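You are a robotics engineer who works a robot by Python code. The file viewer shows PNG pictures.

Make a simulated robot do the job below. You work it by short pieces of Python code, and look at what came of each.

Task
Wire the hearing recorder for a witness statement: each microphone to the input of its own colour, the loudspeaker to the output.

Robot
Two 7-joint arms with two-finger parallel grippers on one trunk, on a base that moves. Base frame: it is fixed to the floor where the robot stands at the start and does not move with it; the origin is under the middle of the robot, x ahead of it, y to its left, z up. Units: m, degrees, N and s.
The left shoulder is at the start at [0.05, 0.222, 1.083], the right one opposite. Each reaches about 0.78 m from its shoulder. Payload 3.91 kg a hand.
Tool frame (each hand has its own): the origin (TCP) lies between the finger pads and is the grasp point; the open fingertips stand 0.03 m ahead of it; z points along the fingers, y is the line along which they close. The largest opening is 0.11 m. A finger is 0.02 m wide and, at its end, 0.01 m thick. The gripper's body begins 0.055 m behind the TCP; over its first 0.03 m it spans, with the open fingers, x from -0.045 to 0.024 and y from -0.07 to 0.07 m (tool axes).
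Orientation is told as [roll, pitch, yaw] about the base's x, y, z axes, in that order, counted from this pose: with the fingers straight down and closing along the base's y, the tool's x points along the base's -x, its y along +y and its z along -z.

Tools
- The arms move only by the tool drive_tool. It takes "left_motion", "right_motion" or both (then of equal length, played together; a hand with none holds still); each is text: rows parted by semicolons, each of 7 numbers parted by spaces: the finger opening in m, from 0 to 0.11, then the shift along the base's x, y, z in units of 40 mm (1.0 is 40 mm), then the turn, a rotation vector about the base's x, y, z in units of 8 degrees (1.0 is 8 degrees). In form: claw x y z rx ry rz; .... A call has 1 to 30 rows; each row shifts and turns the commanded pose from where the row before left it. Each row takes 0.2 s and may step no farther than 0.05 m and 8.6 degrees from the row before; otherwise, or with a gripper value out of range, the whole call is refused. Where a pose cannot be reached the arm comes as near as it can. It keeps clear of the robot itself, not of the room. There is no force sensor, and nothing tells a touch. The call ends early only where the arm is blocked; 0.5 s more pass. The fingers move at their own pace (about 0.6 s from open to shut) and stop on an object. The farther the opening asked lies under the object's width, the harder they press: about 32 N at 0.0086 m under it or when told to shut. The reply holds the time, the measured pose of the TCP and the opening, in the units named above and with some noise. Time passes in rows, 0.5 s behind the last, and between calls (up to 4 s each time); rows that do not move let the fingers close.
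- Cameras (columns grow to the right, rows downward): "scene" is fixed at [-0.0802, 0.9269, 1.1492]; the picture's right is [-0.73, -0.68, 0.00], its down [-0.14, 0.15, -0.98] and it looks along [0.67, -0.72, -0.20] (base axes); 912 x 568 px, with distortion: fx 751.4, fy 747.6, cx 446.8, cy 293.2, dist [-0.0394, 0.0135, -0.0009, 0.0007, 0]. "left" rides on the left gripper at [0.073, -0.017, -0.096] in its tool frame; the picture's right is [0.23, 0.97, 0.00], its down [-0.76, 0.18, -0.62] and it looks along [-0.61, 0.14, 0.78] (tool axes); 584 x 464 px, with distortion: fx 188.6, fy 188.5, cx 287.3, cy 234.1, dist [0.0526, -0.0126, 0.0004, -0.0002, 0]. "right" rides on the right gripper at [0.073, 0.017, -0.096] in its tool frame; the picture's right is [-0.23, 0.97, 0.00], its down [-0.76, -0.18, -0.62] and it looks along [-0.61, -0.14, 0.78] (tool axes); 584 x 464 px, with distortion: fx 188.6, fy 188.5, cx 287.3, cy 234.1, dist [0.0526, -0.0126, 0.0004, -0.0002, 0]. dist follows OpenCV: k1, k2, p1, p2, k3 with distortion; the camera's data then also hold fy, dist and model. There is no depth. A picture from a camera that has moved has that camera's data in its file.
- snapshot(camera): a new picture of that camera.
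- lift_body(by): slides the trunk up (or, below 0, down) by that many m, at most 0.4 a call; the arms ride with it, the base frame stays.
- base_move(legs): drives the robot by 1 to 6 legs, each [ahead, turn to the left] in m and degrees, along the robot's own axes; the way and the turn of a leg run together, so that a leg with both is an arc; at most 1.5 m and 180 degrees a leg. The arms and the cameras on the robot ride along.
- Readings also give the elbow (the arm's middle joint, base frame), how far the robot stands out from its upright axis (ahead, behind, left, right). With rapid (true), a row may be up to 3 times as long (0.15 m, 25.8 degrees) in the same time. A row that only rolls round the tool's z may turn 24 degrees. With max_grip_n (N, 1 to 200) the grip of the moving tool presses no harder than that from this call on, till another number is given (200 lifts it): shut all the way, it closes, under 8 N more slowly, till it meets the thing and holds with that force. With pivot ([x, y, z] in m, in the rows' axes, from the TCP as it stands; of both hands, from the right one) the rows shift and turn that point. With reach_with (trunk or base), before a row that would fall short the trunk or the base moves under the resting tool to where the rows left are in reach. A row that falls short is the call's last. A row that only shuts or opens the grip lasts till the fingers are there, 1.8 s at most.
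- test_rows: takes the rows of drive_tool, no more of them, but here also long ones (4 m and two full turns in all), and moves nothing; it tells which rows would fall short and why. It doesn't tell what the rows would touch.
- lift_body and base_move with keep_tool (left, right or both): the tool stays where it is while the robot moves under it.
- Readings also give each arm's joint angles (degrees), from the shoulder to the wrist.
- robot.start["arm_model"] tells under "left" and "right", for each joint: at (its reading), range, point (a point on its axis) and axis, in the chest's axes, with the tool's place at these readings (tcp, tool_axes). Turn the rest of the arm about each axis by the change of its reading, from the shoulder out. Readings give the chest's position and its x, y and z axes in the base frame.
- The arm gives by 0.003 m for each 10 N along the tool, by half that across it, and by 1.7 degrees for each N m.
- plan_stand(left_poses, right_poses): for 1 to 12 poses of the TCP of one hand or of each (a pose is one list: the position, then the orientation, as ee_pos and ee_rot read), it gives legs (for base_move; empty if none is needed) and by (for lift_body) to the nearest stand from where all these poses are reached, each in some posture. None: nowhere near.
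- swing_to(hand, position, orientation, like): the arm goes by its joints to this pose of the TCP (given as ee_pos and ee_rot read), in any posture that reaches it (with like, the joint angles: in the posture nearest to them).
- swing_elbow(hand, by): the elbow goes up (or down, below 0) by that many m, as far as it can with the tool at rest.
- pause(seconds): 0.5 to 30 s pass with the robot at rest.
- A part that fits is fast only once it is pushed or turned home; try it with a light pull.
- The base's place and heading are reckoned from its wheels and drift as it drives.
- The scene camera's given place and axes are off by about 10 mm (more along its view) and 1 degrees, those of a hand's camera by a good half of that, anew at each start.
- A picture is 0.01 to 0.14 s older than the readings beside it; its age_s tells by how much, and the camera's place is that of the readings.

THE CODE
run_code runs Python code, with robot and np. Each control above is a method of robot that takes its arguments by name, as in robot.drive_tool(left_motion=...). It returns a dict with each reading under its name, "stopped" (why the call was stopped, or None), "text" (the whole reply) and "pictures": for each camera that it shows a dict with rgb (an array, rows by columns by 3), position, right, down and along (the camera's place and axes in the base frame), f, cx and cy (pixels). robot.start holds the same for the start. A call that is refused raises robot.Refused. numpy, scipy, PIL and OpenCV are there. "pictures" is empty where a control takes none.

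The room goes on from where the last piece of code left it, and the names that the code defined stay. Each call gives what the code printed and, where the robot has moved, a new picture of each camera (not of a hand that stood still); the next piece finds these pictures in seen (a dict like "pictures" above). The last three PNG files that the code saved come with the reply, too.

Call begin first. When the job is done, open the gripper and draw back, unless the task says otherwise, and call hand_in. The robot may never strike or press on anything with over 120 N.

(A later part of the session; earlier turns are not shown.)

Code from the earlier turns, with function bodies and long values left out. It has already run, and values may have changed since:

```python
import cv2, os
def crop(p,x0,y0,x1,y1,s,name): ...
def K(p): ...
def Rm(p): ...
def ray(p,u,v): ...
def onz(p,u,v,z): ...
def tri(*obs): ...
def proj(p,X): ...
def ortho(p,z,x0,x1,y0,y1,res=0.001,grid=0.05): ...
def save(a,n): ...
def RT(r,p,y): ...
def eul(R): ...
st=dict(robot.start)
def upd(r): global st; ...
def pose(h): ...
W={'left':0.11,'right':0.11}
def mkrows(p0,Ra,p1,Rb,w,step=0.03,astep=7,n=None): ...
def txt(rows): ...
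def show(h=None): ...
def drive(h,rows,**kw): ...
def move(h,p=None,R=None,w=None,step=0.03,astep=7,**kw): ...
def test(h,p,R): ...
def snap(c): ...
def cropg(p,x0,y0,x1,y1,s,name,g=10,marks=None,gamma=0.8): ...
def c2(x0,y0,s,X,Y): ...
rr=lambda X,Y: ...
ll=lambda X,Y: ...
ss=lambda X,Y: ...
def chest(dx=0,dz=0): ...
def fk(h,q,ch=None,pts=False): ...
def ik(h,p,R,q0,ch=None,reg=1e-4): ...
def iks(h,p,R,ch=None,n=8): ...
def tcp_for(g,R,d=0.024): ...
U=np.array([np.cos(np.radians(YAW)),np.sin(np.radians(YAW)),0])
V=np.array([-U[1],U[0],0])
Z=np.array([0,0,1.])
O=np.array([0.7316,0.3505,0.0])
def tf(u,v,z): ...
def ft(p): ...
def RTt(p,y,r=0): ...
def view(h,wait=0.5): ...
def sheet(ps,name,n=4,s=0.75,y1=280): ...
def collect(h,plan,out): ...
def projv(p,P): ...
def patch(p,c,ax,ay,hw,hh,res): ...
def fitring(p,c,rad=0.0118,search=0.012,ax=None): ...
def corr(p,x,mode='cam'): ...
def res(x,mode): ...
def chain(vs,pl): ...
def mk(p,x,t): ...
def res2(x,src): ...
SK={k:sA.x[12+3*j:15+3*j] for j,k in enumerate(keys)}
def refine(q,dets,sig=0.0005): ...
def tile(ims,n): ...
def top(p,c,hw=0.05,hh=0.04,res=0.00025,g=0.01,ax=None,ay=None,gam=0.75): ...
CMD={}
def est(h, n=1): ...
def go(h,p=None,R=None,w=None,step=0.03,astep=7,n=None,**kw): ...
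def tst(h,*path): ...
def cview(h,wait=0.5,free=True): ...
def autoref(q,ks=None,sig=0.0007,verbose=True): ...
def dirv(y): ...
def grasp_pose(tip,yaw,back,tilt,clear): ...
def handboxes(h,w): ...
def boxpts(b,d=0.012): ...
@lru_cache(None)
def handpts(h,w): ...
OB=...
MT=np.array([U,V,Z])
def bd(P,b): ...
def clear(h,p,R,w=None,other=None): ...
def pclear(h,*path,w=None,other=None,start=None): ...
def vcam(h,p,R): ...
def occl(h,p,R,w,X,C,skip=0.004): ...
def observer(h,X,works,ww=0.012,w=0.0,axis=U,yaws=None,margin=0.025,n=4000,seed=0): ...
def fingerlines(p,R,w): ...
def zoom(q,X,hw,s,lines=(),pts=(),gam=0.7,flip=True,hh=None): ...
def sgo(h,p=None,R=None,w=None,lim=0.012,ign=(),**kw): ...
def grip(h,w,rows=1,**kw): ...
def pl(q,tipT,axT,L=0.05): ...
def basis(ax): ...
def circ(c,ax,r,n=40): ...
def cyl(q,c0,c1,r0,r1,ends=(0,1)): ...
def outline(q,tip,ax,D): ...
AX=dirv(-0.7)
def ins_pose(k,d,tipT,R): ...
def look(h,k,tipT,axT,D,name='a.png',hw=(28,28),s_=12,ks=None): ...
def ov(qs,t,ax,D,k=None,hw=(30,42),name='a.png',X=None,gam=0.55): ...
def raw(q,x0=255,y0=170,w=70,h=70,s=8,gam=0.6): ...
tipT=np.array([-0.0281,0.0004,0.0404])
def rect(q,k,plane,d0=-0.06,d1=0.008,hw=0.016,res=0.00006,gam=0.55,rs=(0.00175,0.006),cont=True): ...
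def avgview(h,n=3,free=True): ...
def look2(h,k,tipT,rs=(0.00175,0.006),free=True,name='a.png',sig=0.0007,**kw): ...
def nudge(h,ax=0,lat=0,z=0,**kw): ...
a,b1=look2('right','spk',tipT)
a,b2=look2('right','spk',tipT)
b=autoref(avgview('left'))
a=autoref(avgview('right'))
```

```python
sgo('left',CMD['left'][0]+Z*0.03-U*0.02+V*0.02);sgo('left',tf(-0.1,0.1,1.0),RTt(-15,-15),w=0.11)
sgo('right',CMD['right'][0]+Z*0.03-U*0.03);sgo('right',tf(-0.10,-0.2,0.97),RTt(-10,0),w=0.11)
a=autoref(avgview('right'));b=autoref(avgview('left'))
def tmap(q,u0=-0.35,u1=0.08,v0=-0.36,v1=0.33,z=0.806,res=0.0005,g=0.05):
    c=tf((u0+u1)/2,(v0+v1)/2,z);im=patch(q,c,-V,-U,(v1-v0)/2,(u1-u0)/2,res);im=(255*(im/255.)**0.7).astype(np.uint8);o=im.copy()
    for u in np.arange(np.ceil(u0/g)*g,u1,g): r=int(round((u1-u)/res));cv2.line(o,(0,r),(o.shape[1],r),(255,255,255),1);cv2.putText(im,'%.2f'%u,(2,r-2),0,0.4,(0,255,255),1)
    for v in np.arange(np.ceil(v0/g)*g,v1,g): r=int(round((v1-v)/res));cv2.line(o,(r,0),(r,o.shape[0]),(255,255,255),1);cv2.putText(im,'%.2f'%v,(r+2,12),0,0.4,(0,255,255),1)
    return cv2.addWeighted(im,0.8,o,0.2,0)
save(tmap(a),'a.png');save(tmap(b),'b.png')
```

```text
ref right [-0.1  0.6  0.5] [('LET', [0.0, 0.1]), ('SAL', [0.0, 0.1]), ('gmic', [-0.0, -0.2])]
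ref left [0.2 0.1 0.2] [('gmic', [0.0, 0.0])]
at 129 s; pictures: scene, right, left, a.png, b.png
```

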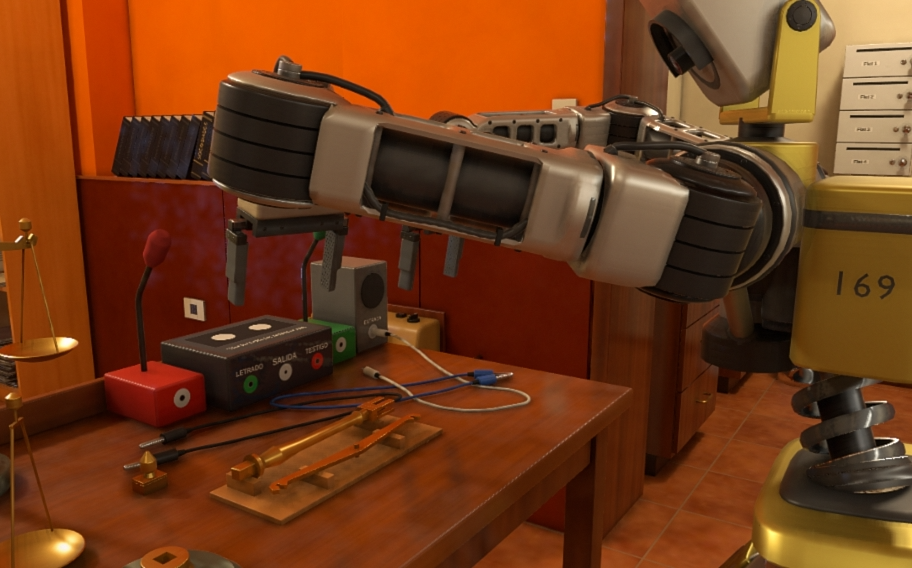

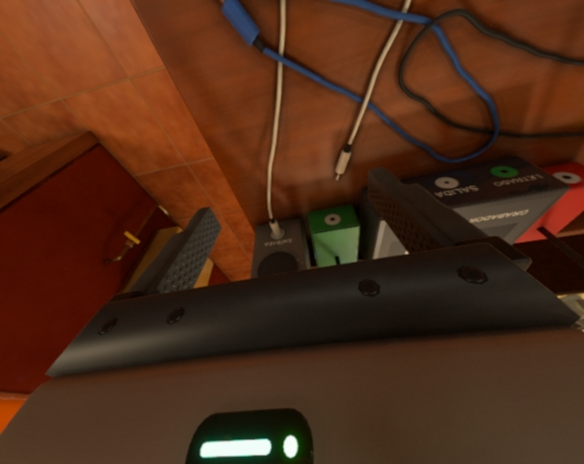

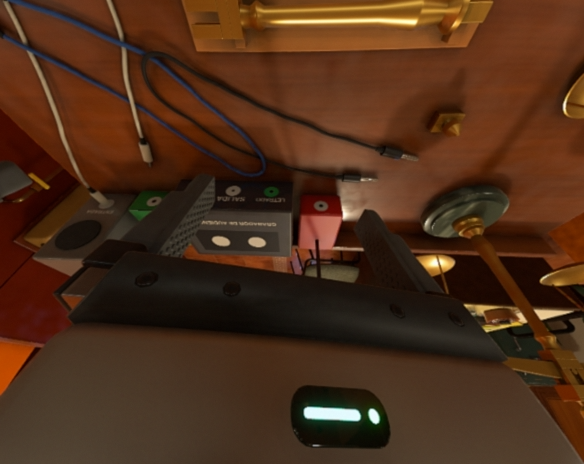

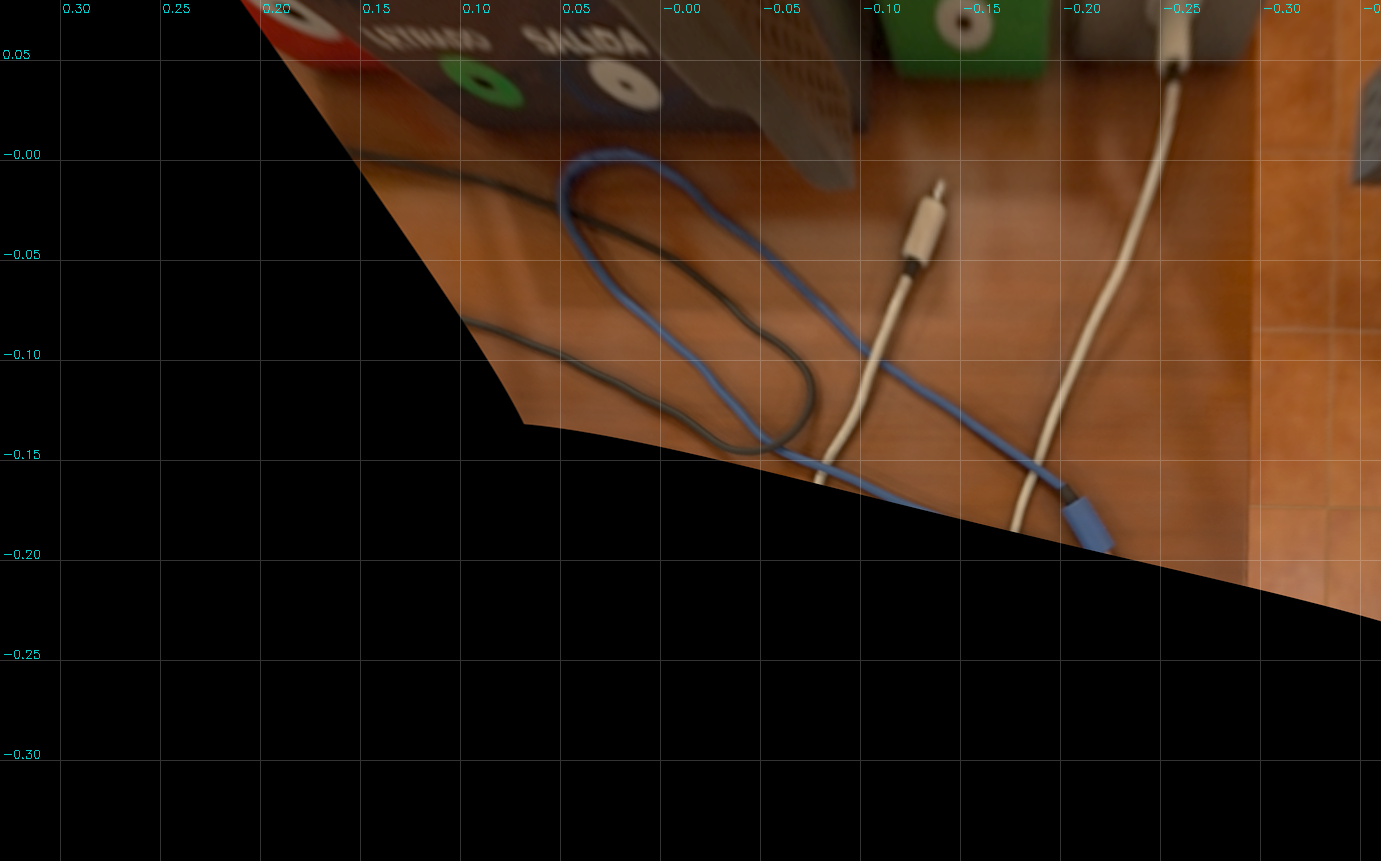

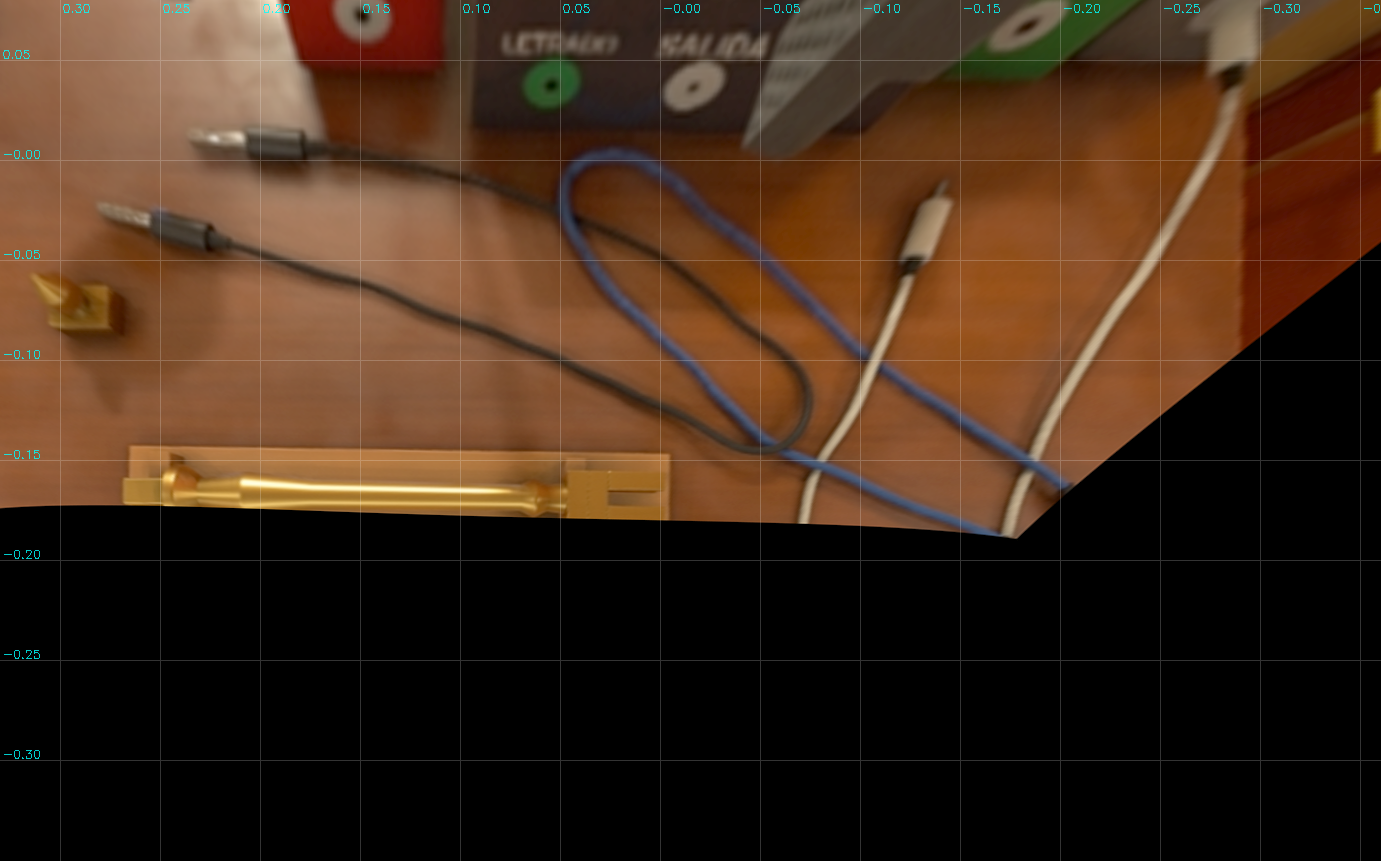

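```python
OB['board']=((-0.26,-0.008,0.8),(-0.14,0.272,0.85))
def prect(q,tip,yaw,d0=-0.07,d1=0.01,hw=0.02,res=0.00008,rs=(0.00175,0.006),gam=0.6,pitch=0):
    ax=dirv(yaw)*np.cos(np.radians(pitch))+Z*np.sin(np.radians(pitch));lat=np.cross(Z,dirv(yaw));c=tip+ax*(d0+d1)/2;L=(d1-d0)/2
    v=q['position']-tip;n=np.cross(ax,v);n/=np.linalg.norm(n)
    if n@lat>0:n=-n
    z=patch(q,c,ax,n,L,hw,res).astype(np.float32);z=(z/255)**gam;z=(z-np.percentile(z,0.3))/(np.percentile(z,99.8)-np.percentile(z,0.3)+1e-6)
    o=np.ascontiguousarray((255*np.clip(z,0,1)).astype(np.uint8));H,Wd=o.shape[:2]
    for r in (0,)+tuple(rs)+tuple(-x for x in rs):
        y=int(round((hw+r)/res))
        for x in range(0,Wd,24): cv2.line(o,(x,y),(x+(12 if r==0 else 6),y),(0,255,255) if r==0 else (0,255,0),1)
    for dd in np.arange(-0.1,0.03,0.01):
        x=int(round((dd-d0)/res));cv2.line(o,(x,0),(x,15),(255,255,0),1);cv2.putText(o,'%d'%round(dd*1e3),(x+2,14),0,0.4,(255,255,0),1)
    cv2.putText(o,'%s: down = lat %.2f z %.2f; %.1f px/mm'%(q['h'],n@lat,n[2],0.001/res),(5,H-8),0,0.5,(255,255,0),1)
    return o
W2tip=tf(-0.01275,-0.142,0.8084);y2=-21.1
pg,Rg=grasp_pose(W2tip,y2,0.029,20,0.0002)
tst('right',(pg+Z*0.06,Rg),(pg,Rg))
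sgo('right',pg+Z*0.07,Rg,w=0.03);sgo('right',pg+Z*0.02,step=0.015)
a=autoref(avgview('right'))
save(np.vstack([prect(a,W2tip,y2),prect(b,W2tip,y2)]),'a.png')
```

```text
right 5 every row is in reach
ref right [-0.1 -0.2 -0.3] [('SAL', [0.0, 0.0]), ('TEST', [-0.0, -0.0])]
at 132 s; pictures: scene, right, a.png
```

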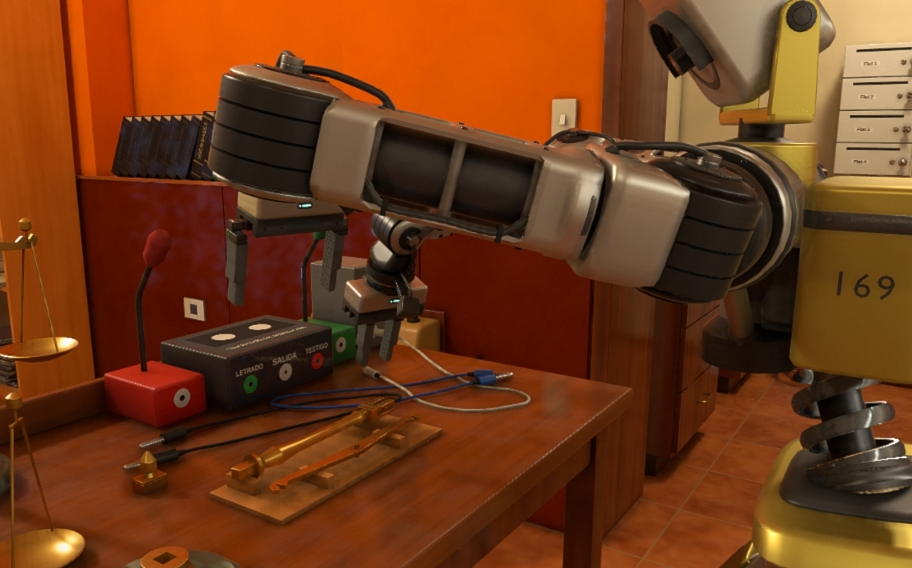

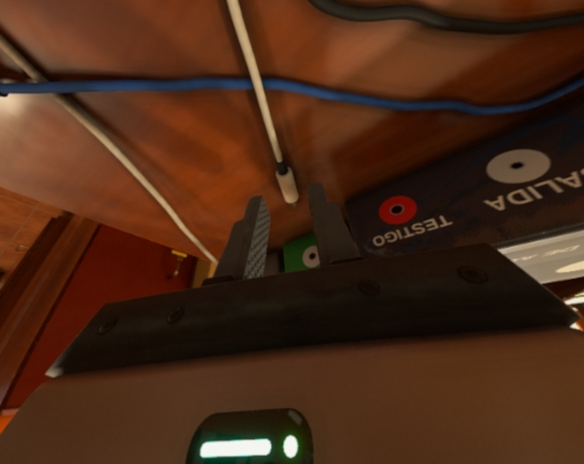

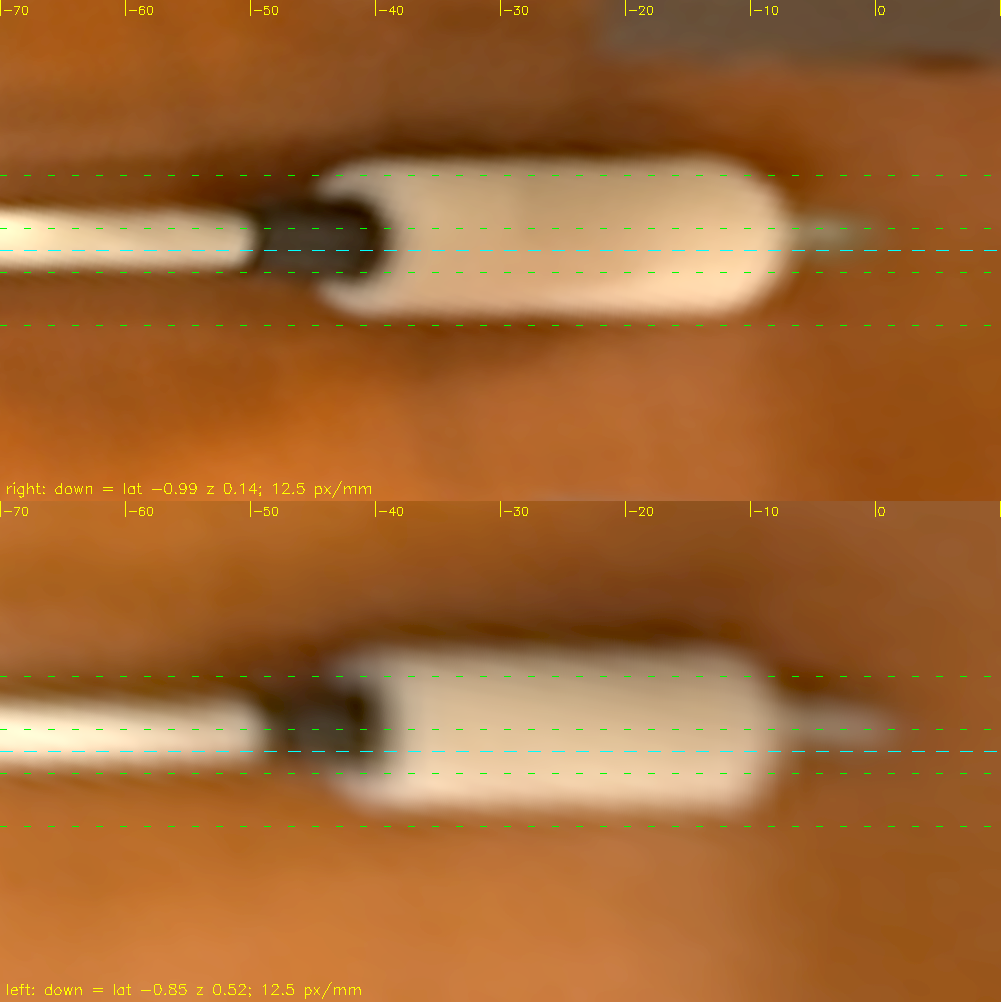

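```python
W2tip=W2tip+np.cross(Z,dirv(y2))*0.0011
def pick(h,tip,yaw,back,tilt,wo,wd,clr=0.0002):
    pg,Rg=grasp_pose(tip,yaw,back,tilt,clr)
    sgo(h,pg+Z*0.008,Rg,w=wo,step=0.008,ign=('table',),lim=0.006)
    go(h,pg,step=0.003)
    grip(h,wd+0.002);grip(h,0.0,2)
    q=autoref(avgview(h));print('width',st[h+'_width'],'T-cmd',q['T']+q.get('d',0)-pg)
    tT=q['Rc'].T@(tip-q['T']-q.get('d',0));print('tipT',tT);tT[1]=0.0002
    return q,tT
a0,tipT=pick('right',W2tip,y2,0.029,20,0.022,0.012)
go('right',CMD['right'][0]+Z*0.035,step=0.008)
a=avgview('right');save(np.hstack([raw(a0),raw(a)]),'a.png');print(st['right_width'])
Ri=RTt(-20,-0.7)
works=[(ins_pose('SAL',d,tipT,Ri),Ri) for d in(-0.004,-0.03,0.014)]
tst('right',works[1],works[2],(works[2][0]+AX*0.01,Ri))
W['left']=0.0
for sd in range(3): observer('left',SK['SAL']-AX*0.004,works,seed=sd,margin=0.025)
W['left']=0.11
```

```text
ref right [ 0.2 -0.3 -0.2] [('SAL', [0.0, 0.1]), ('TEST', [-0.0, -0.1])]
width 0.01 T-cmd [-0.0008 -0.     -0.001 ]
tipT [-0.0289  0.0002  0.0372]
0.01
right 5 right hand would fall short: row 3 (row 3: the arm would meet the other arm; short by 0.005 m and 1.0 degrees; another posture of the arm reaches the last pose; with reach_with the robot looks for a place from which the rows are in reach)
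obs left [-0.0377  0.1678  0.8643] [ -0.     -13.2618   0.2741] px/mm 1.17 [ 56.1549 197.9706] [47.9336 27.0827] 0.23677144936631545
obs left [-0.0201  0.1837  0.897 ] [  0.     -36.2256  -3.7379] px/mm 1.06 [ 51.2285 124.4176] [50.8549 22.8607] 0.25238056089025873
obs left [-0.0255  0.1662  0.923 ] [  0.     -59.1815  -9.0634] px/mm 1.26 [86.3764 64.5541] [48.1283 18.0646] 0.24625825987805117
at 137 s; pictures: scene, right, a.png
```

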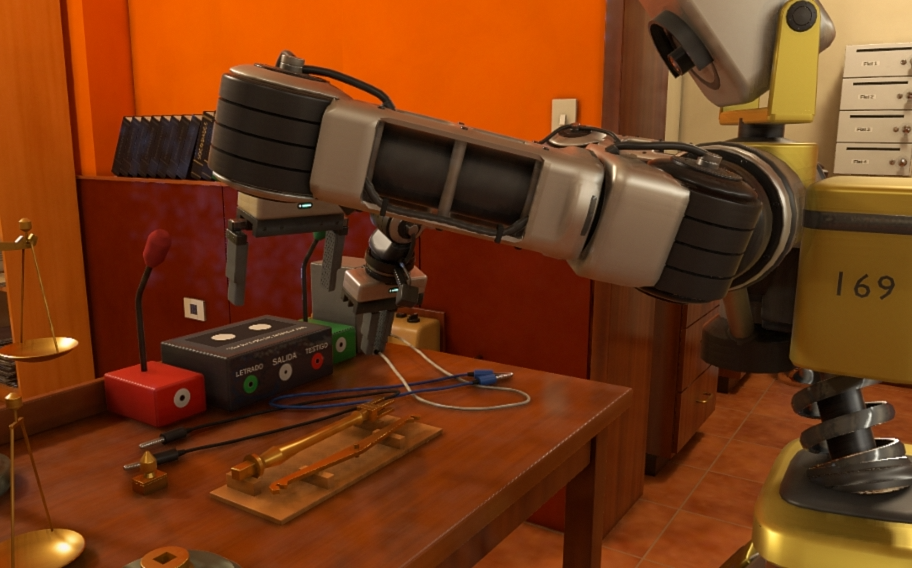

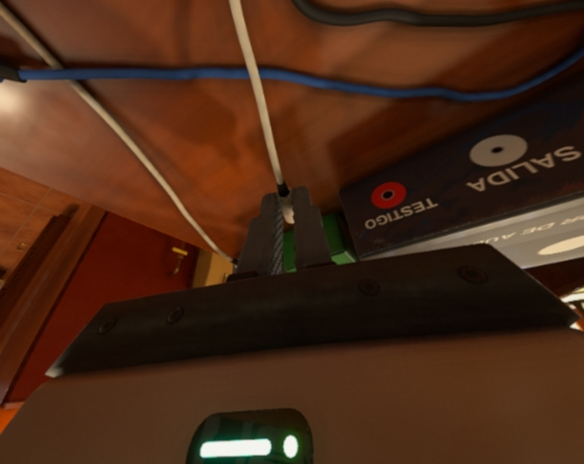

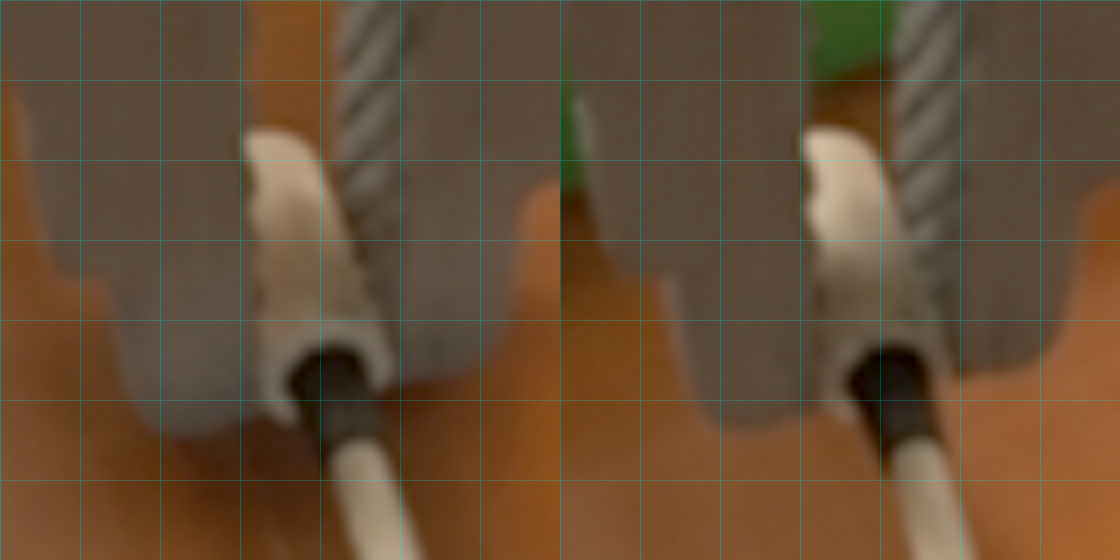

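```python
def armclear(h,p=None,R=None):
    q=st[h+'_joint angles']
    if p is not None: q,e=ik(h,p,R,q)
    P=fk(h,q,None,1)[2];pts=np.vstack([np.linspace(P[1],P[3],10),np.linspace(P[3],P[5],10)]);Q=(pts-O)@MT.T
    print(h,'arm',np.round(q).astype(int),{k:round(float(v),3) for k,v in sorted(((k,bd(Q,b)-0.06) for k,b in OB.items()),key=lambda x:x[1])[:3]})
po,Ro=tf(-0.022,0.185,0.895),RTt(-38,-18)
armclear('left',po,Ro);print(projv(vcam('left',po,Ro),SK['SAL']))
pclear('left',(po+Z*0.07-U*0.03,Ro),(po,Ro),w=0.0,other=works[0])
sgo('left',po+Z*0.07-U*0.03,Ro,w=0.0);sgo('left',po,Ro,step=0.02)
if tst('right',(works[1][0]+Z*0.012,Ri),works[2],(works[2][0]+AX*0.01,Ri)):
    sgo('right',works[1][0]+Z*0.012,Ri,step=0.012,astep=4)
    sgo('right',ins_pose('SAL',-0.004,tipT,Ri)+Z*0.001,Ri,step=0.008)
    a,b=look2('right','SAL',tipT)
```

```text
left arm [ 71  52 -71  92  64 -59  23] {'pan2': 0.038, 'pan': 0.11, 'board': 0.128}
[118.4714 165.8286]
left clear {'hand': -0.0196, 'pan': 0.0338, 'board': 0.0458, 'rmic': 0.0473}
right 5 every row is in reach
ref right [-0.4  0.1 -0.8] [('rmic', [-0.0, -0.0]), ('LET', [0.0, 0.0]), ('TEST', [-0.0, -0.0])]
no rings
tip-socket (ax,lat,z) mm [-5.2  0.4 -0.5] cmd [-4. -0.  1.] w 0.01 rot err [-0.23 -0.23 -0.3 ]
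at 145 s; pictures: scene, right, left, a.png
```

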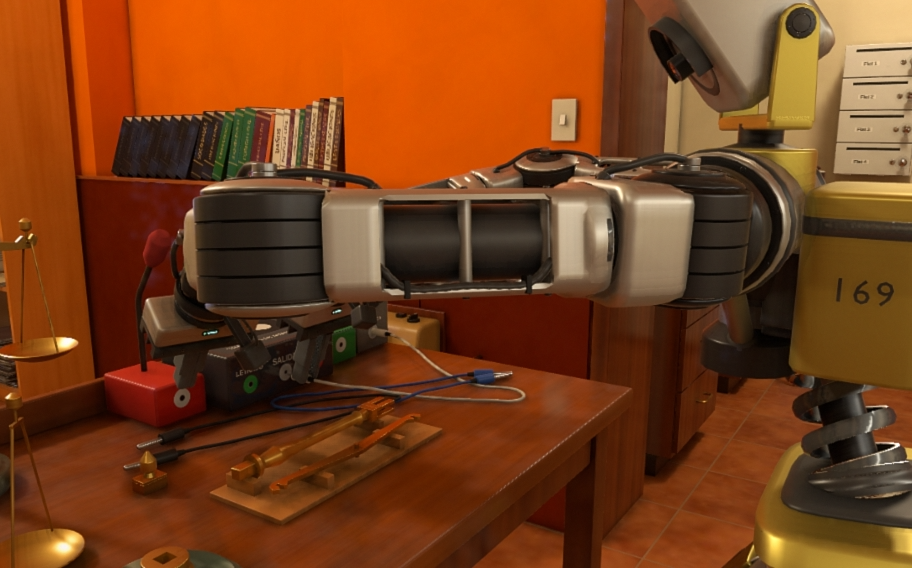

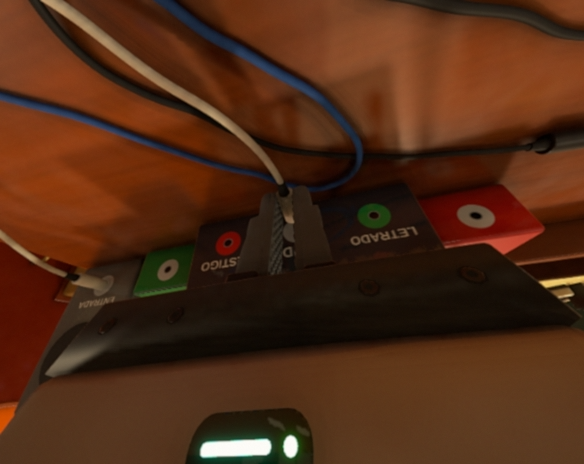

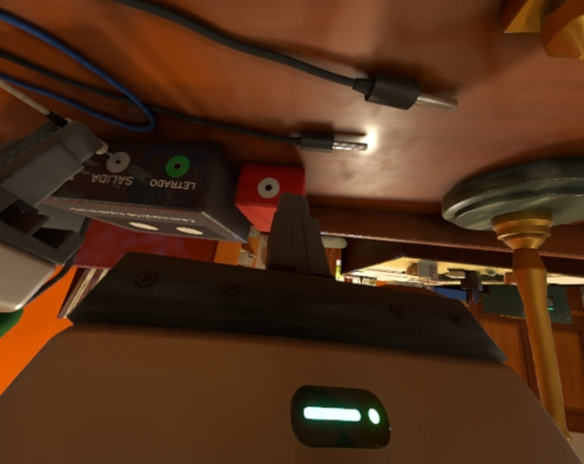

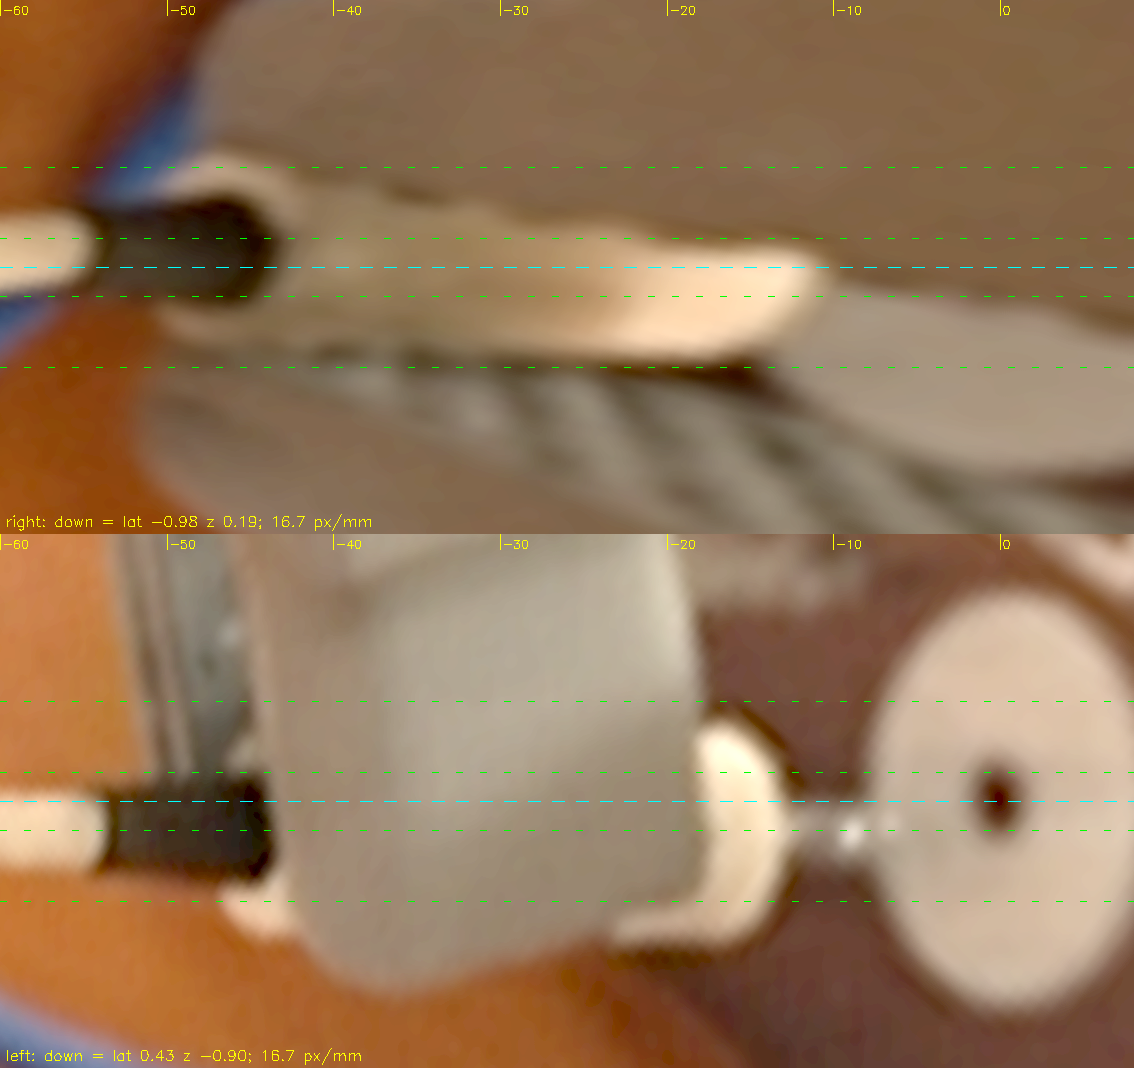

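```python
nudge('right',2.5,-0.4,1.9)
a,b=look2('right','SAL',tipT)
```

```text
ref right [-0.4  0.  -0.9] [('rmic', [-0.1, -0.0]), ('LET', [0.1, -0.0]), ('TEST', [-0.0, 0.0])]
no rings
tip-socket (ax,lat,z) mm [-2.3 -0.2  1.5] cmd [-1.5 -0.4  2.9] w 0.01 rot err [-0.18 -0.28 -0.26]
at 146 s; pictures: scene, a.png
```

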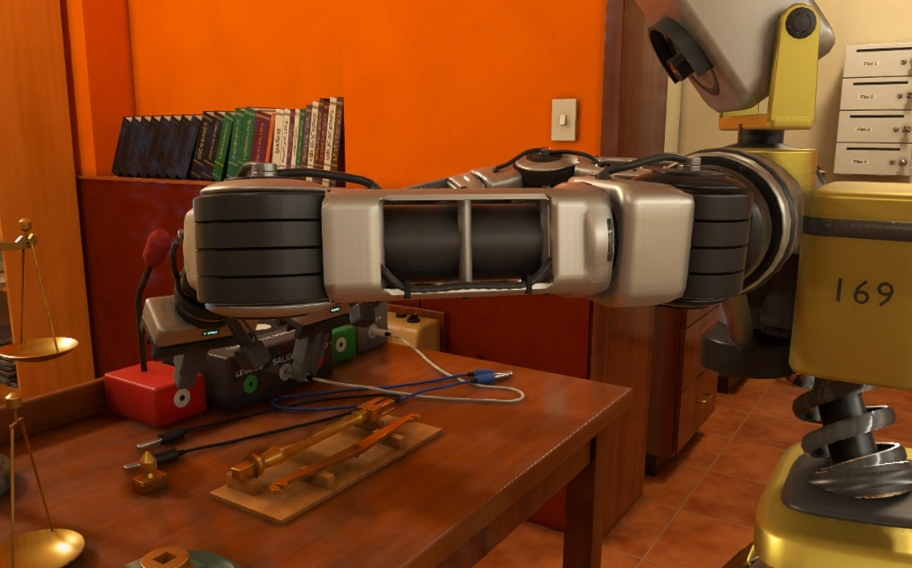

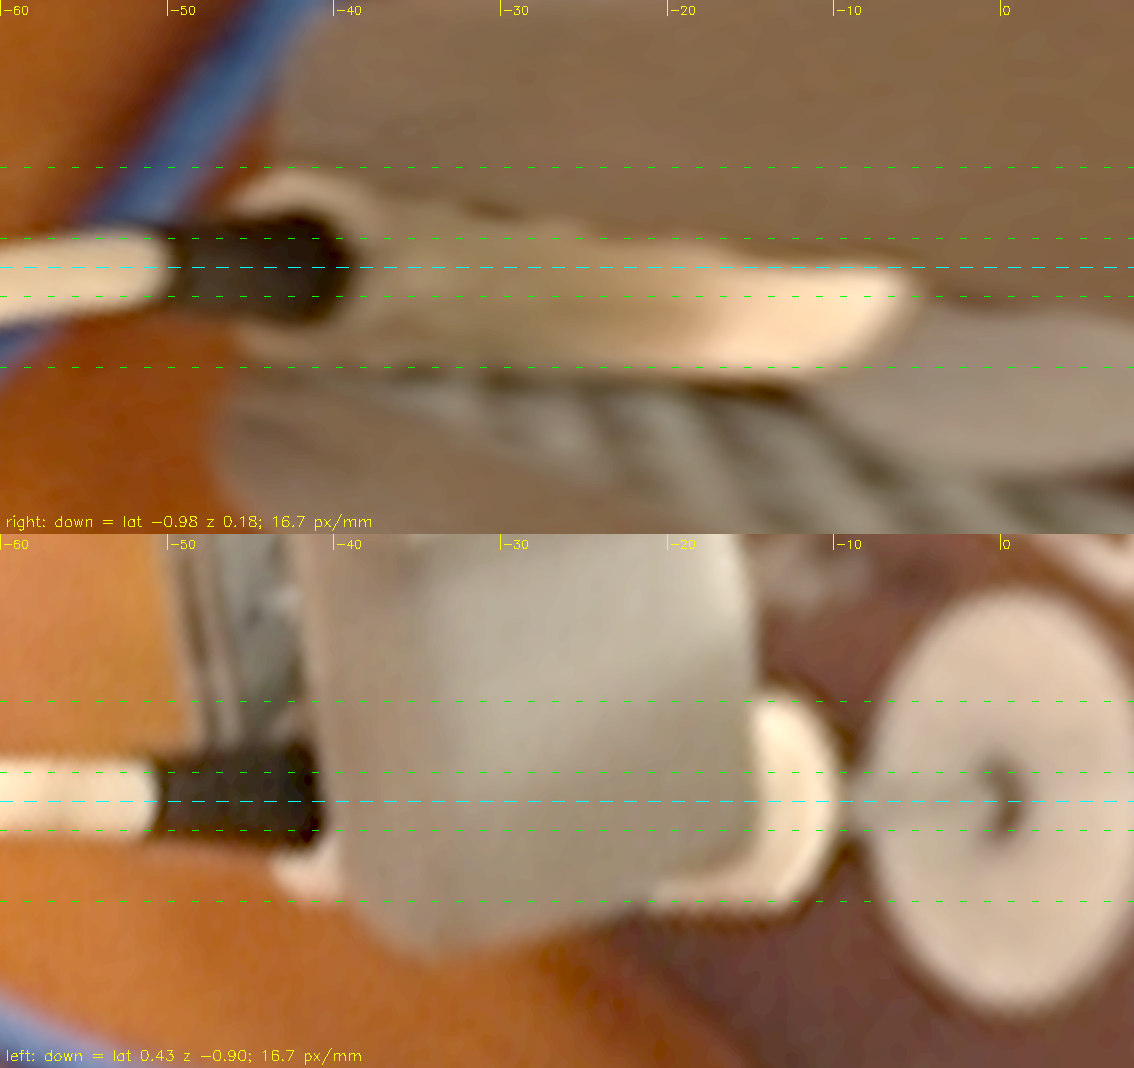

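```python
nudge('right',8,0.1,0,n=5)
a,b=look2('right','SAL',tipT)
```

```text
ref right [-0.7  0.  -0.6] [('rmic', [-0.0, 0.0]), ('LET', [0.0, 0.0]), ('TEST', [-0.0, -0.0])]
no rings
tip-socket (ax,lat,z) mm [4.6 0.3 2.1] cmd [ 6.5 -0.3  2.9] w 0.01 rot err [-0.27  0.   -0.35]
at 148 s; pictures: scene, right, a.png
```

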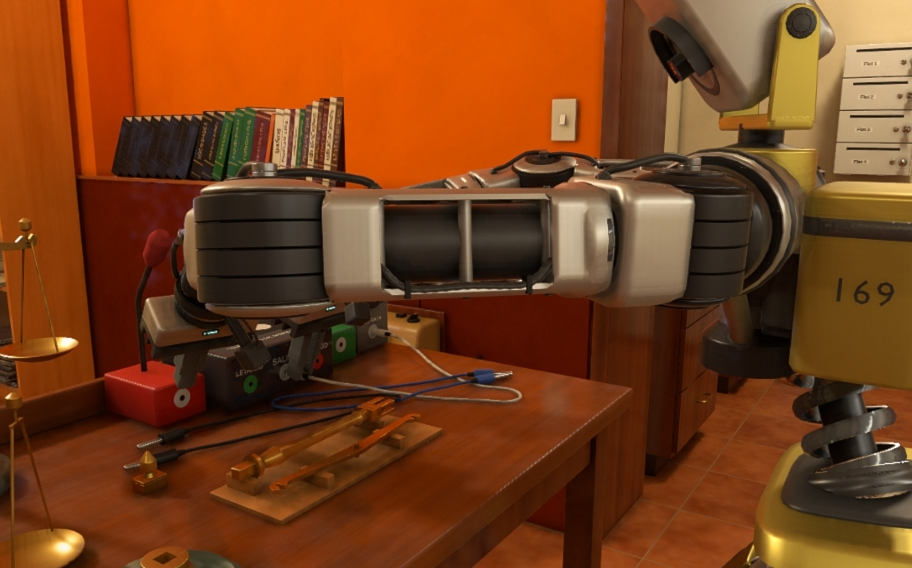

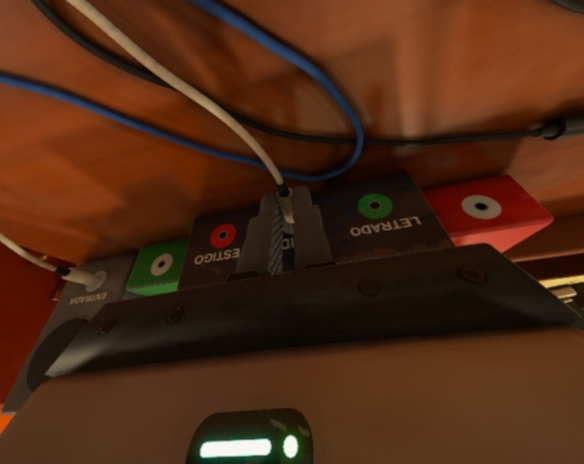

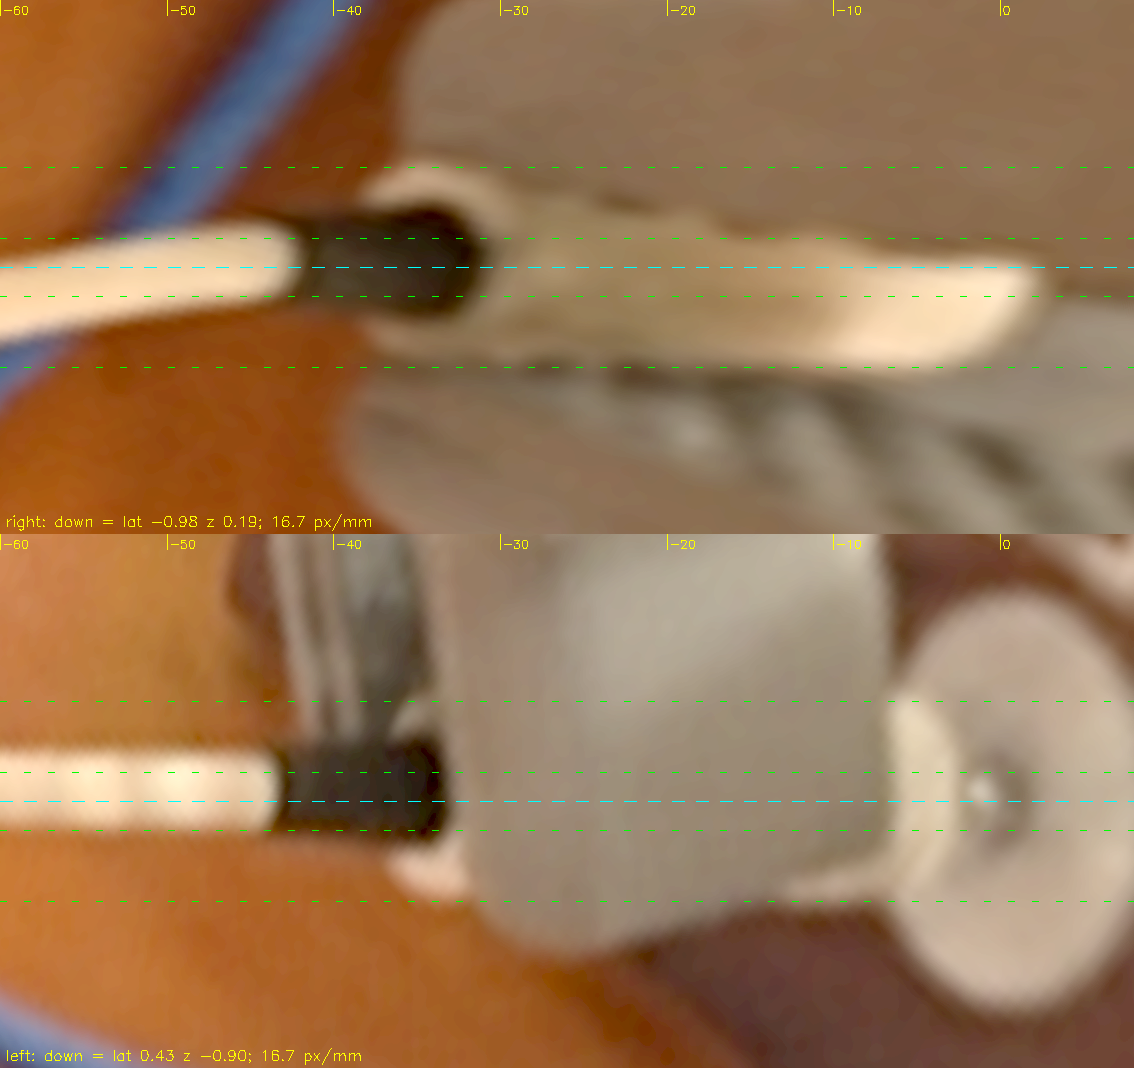

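```python
nudge('right',11,-0.2,-0.5,n=7)
a,b1=look2('right','SAL',tipT)
nudge('right',2.5,0,0,n=2)
a,b2=look2('right','SAL',tipT)
save(np.vstack([rect(b1,'SAL','side'),rect(b2,'SAL','side')]),'a.png')
```

```text
pose error right [-0.006  -0.001   0.0011] 0.5867954326063294
ref right [-1.2  0.4 -0.4] [('rmic', [0.0, 0.3]), ('LET', [0.1, 0.1]), ('TEST', [-0.2, -0.2]), ('gmic', [0.0, -0.3])]
no rings
tip-socket (ax,lat,z) mm [11.8  0.2  2. ] cmd [17.5 -0.5  2.4] w 0.01 rot err [-0.5   0.32 -0.26]
pose error right [-0.0083 -0.0012  0.0012] 0.998541898077545
ref right [-1.8  0.2 -0.7] [('rmic', [0.1, 0.2]), ('LET', [0.1, 0.1]), ('TEST', [-0.2, -0.1]), ('gmic', [0.1, -0.4])]
no rings
tip-socket (ax,lat,z) mm [11.9  0.3  1.8] cmd [20.  -0.5  2.4] w 0.01 rot err [-0.67  0.6  -0.31]
at 152 s; pictures: scene, right, a.png
```

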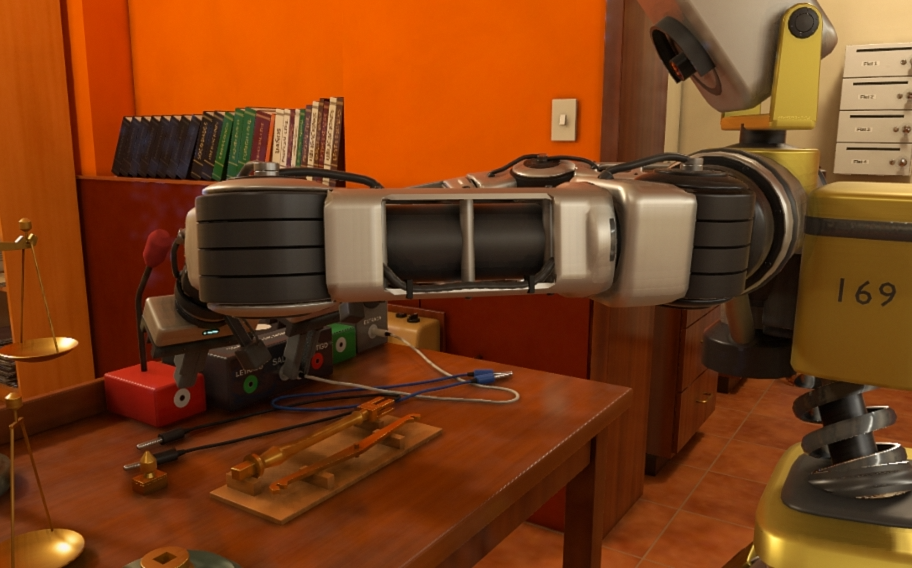

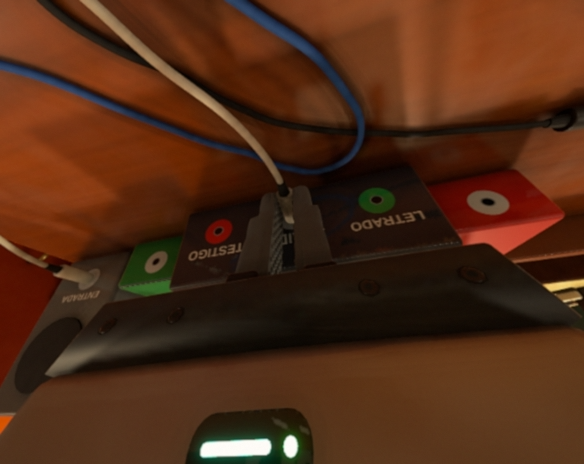

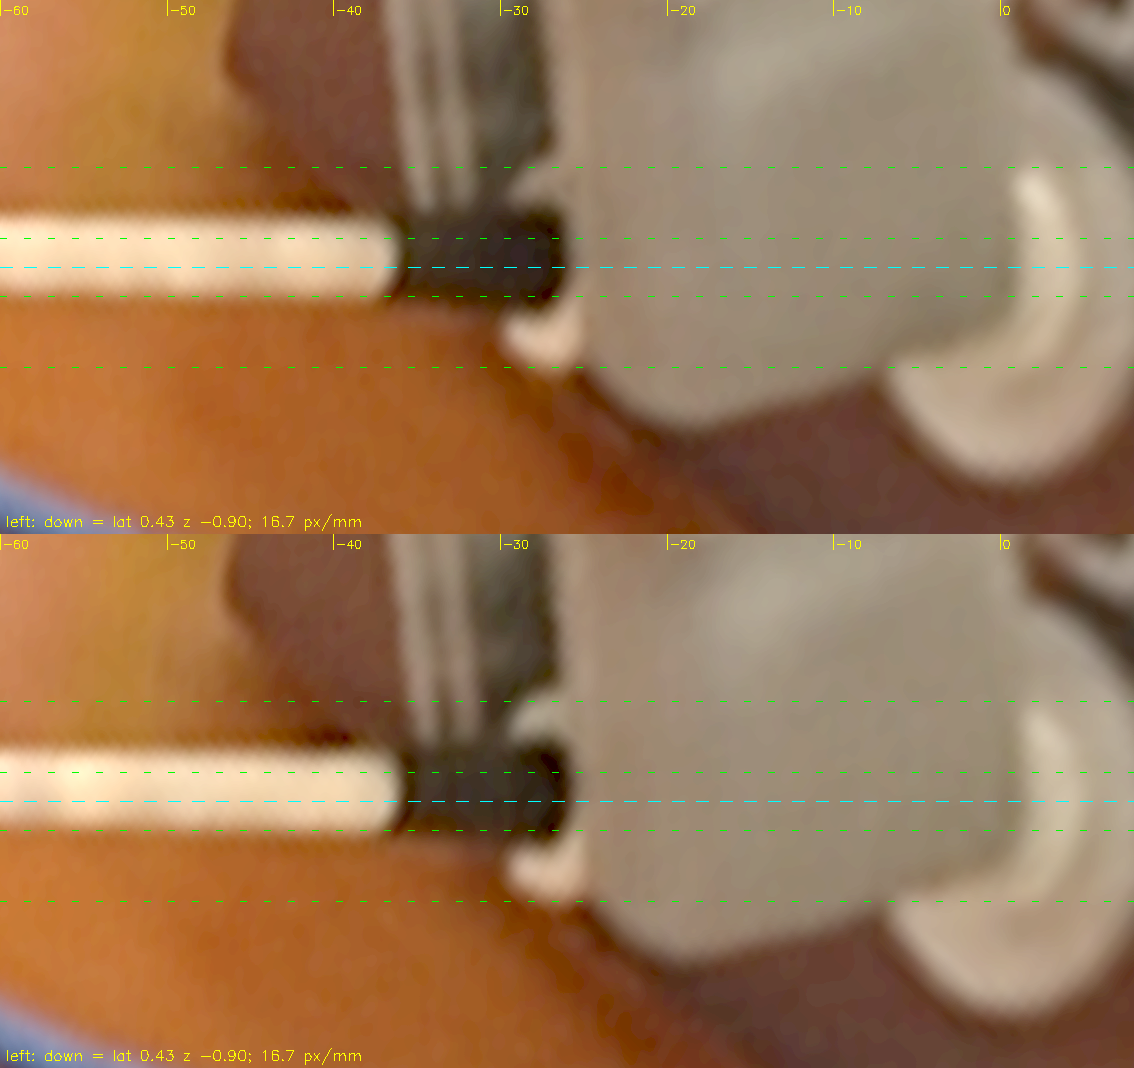

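```python
nudge('right',-8.5,0,0,n=4)
a,b1=look2('right','SAL',tipT)
nudge('right',1.2,0,0)
def release(h,w): 
    grip(h,w,2);go(h,CMD[h][0]-CMD[h][1][:,2]*0.05-AX*0.004,step=0.012)
release('right',0.026)
b2=autoref(avgview('left'))
save(np.vstack([rect(b1,'SAL','side'),rect(b2,'SAL','side')]),'a.png')
sgo('left',CMD['left'][0]+Z*0.08-U*0.06)
sgo('right',CMD['right'][0]+Z*0.06-U*0.02);sgo('right',tf(-0.19,-0.19,0.97),RTt(-10,0),w=0.11)
a=autoref(avgview('right'));save(tmap(a),'b.png')
```

```text
ref right [ 0.3 -0.2 -0.6] [('rmic', [-0.1, 0.1]), ('LET', [0.1, -0.0]), ('TEST', [-0.1, -0.1])]
no rings
tip-socket (ax,lat,z) mm [11.8  0.2  1.9] cmd [11.5 -0.5  2.4] w 0.01 rot err [-0.04 -0.48 -0.14]
no rings
ref right [-0.5  0.6 -0.2] [('TEST', [0.0, -0.0])]
at 163 s; pictures: scene, right, left, a.png, b.png
```

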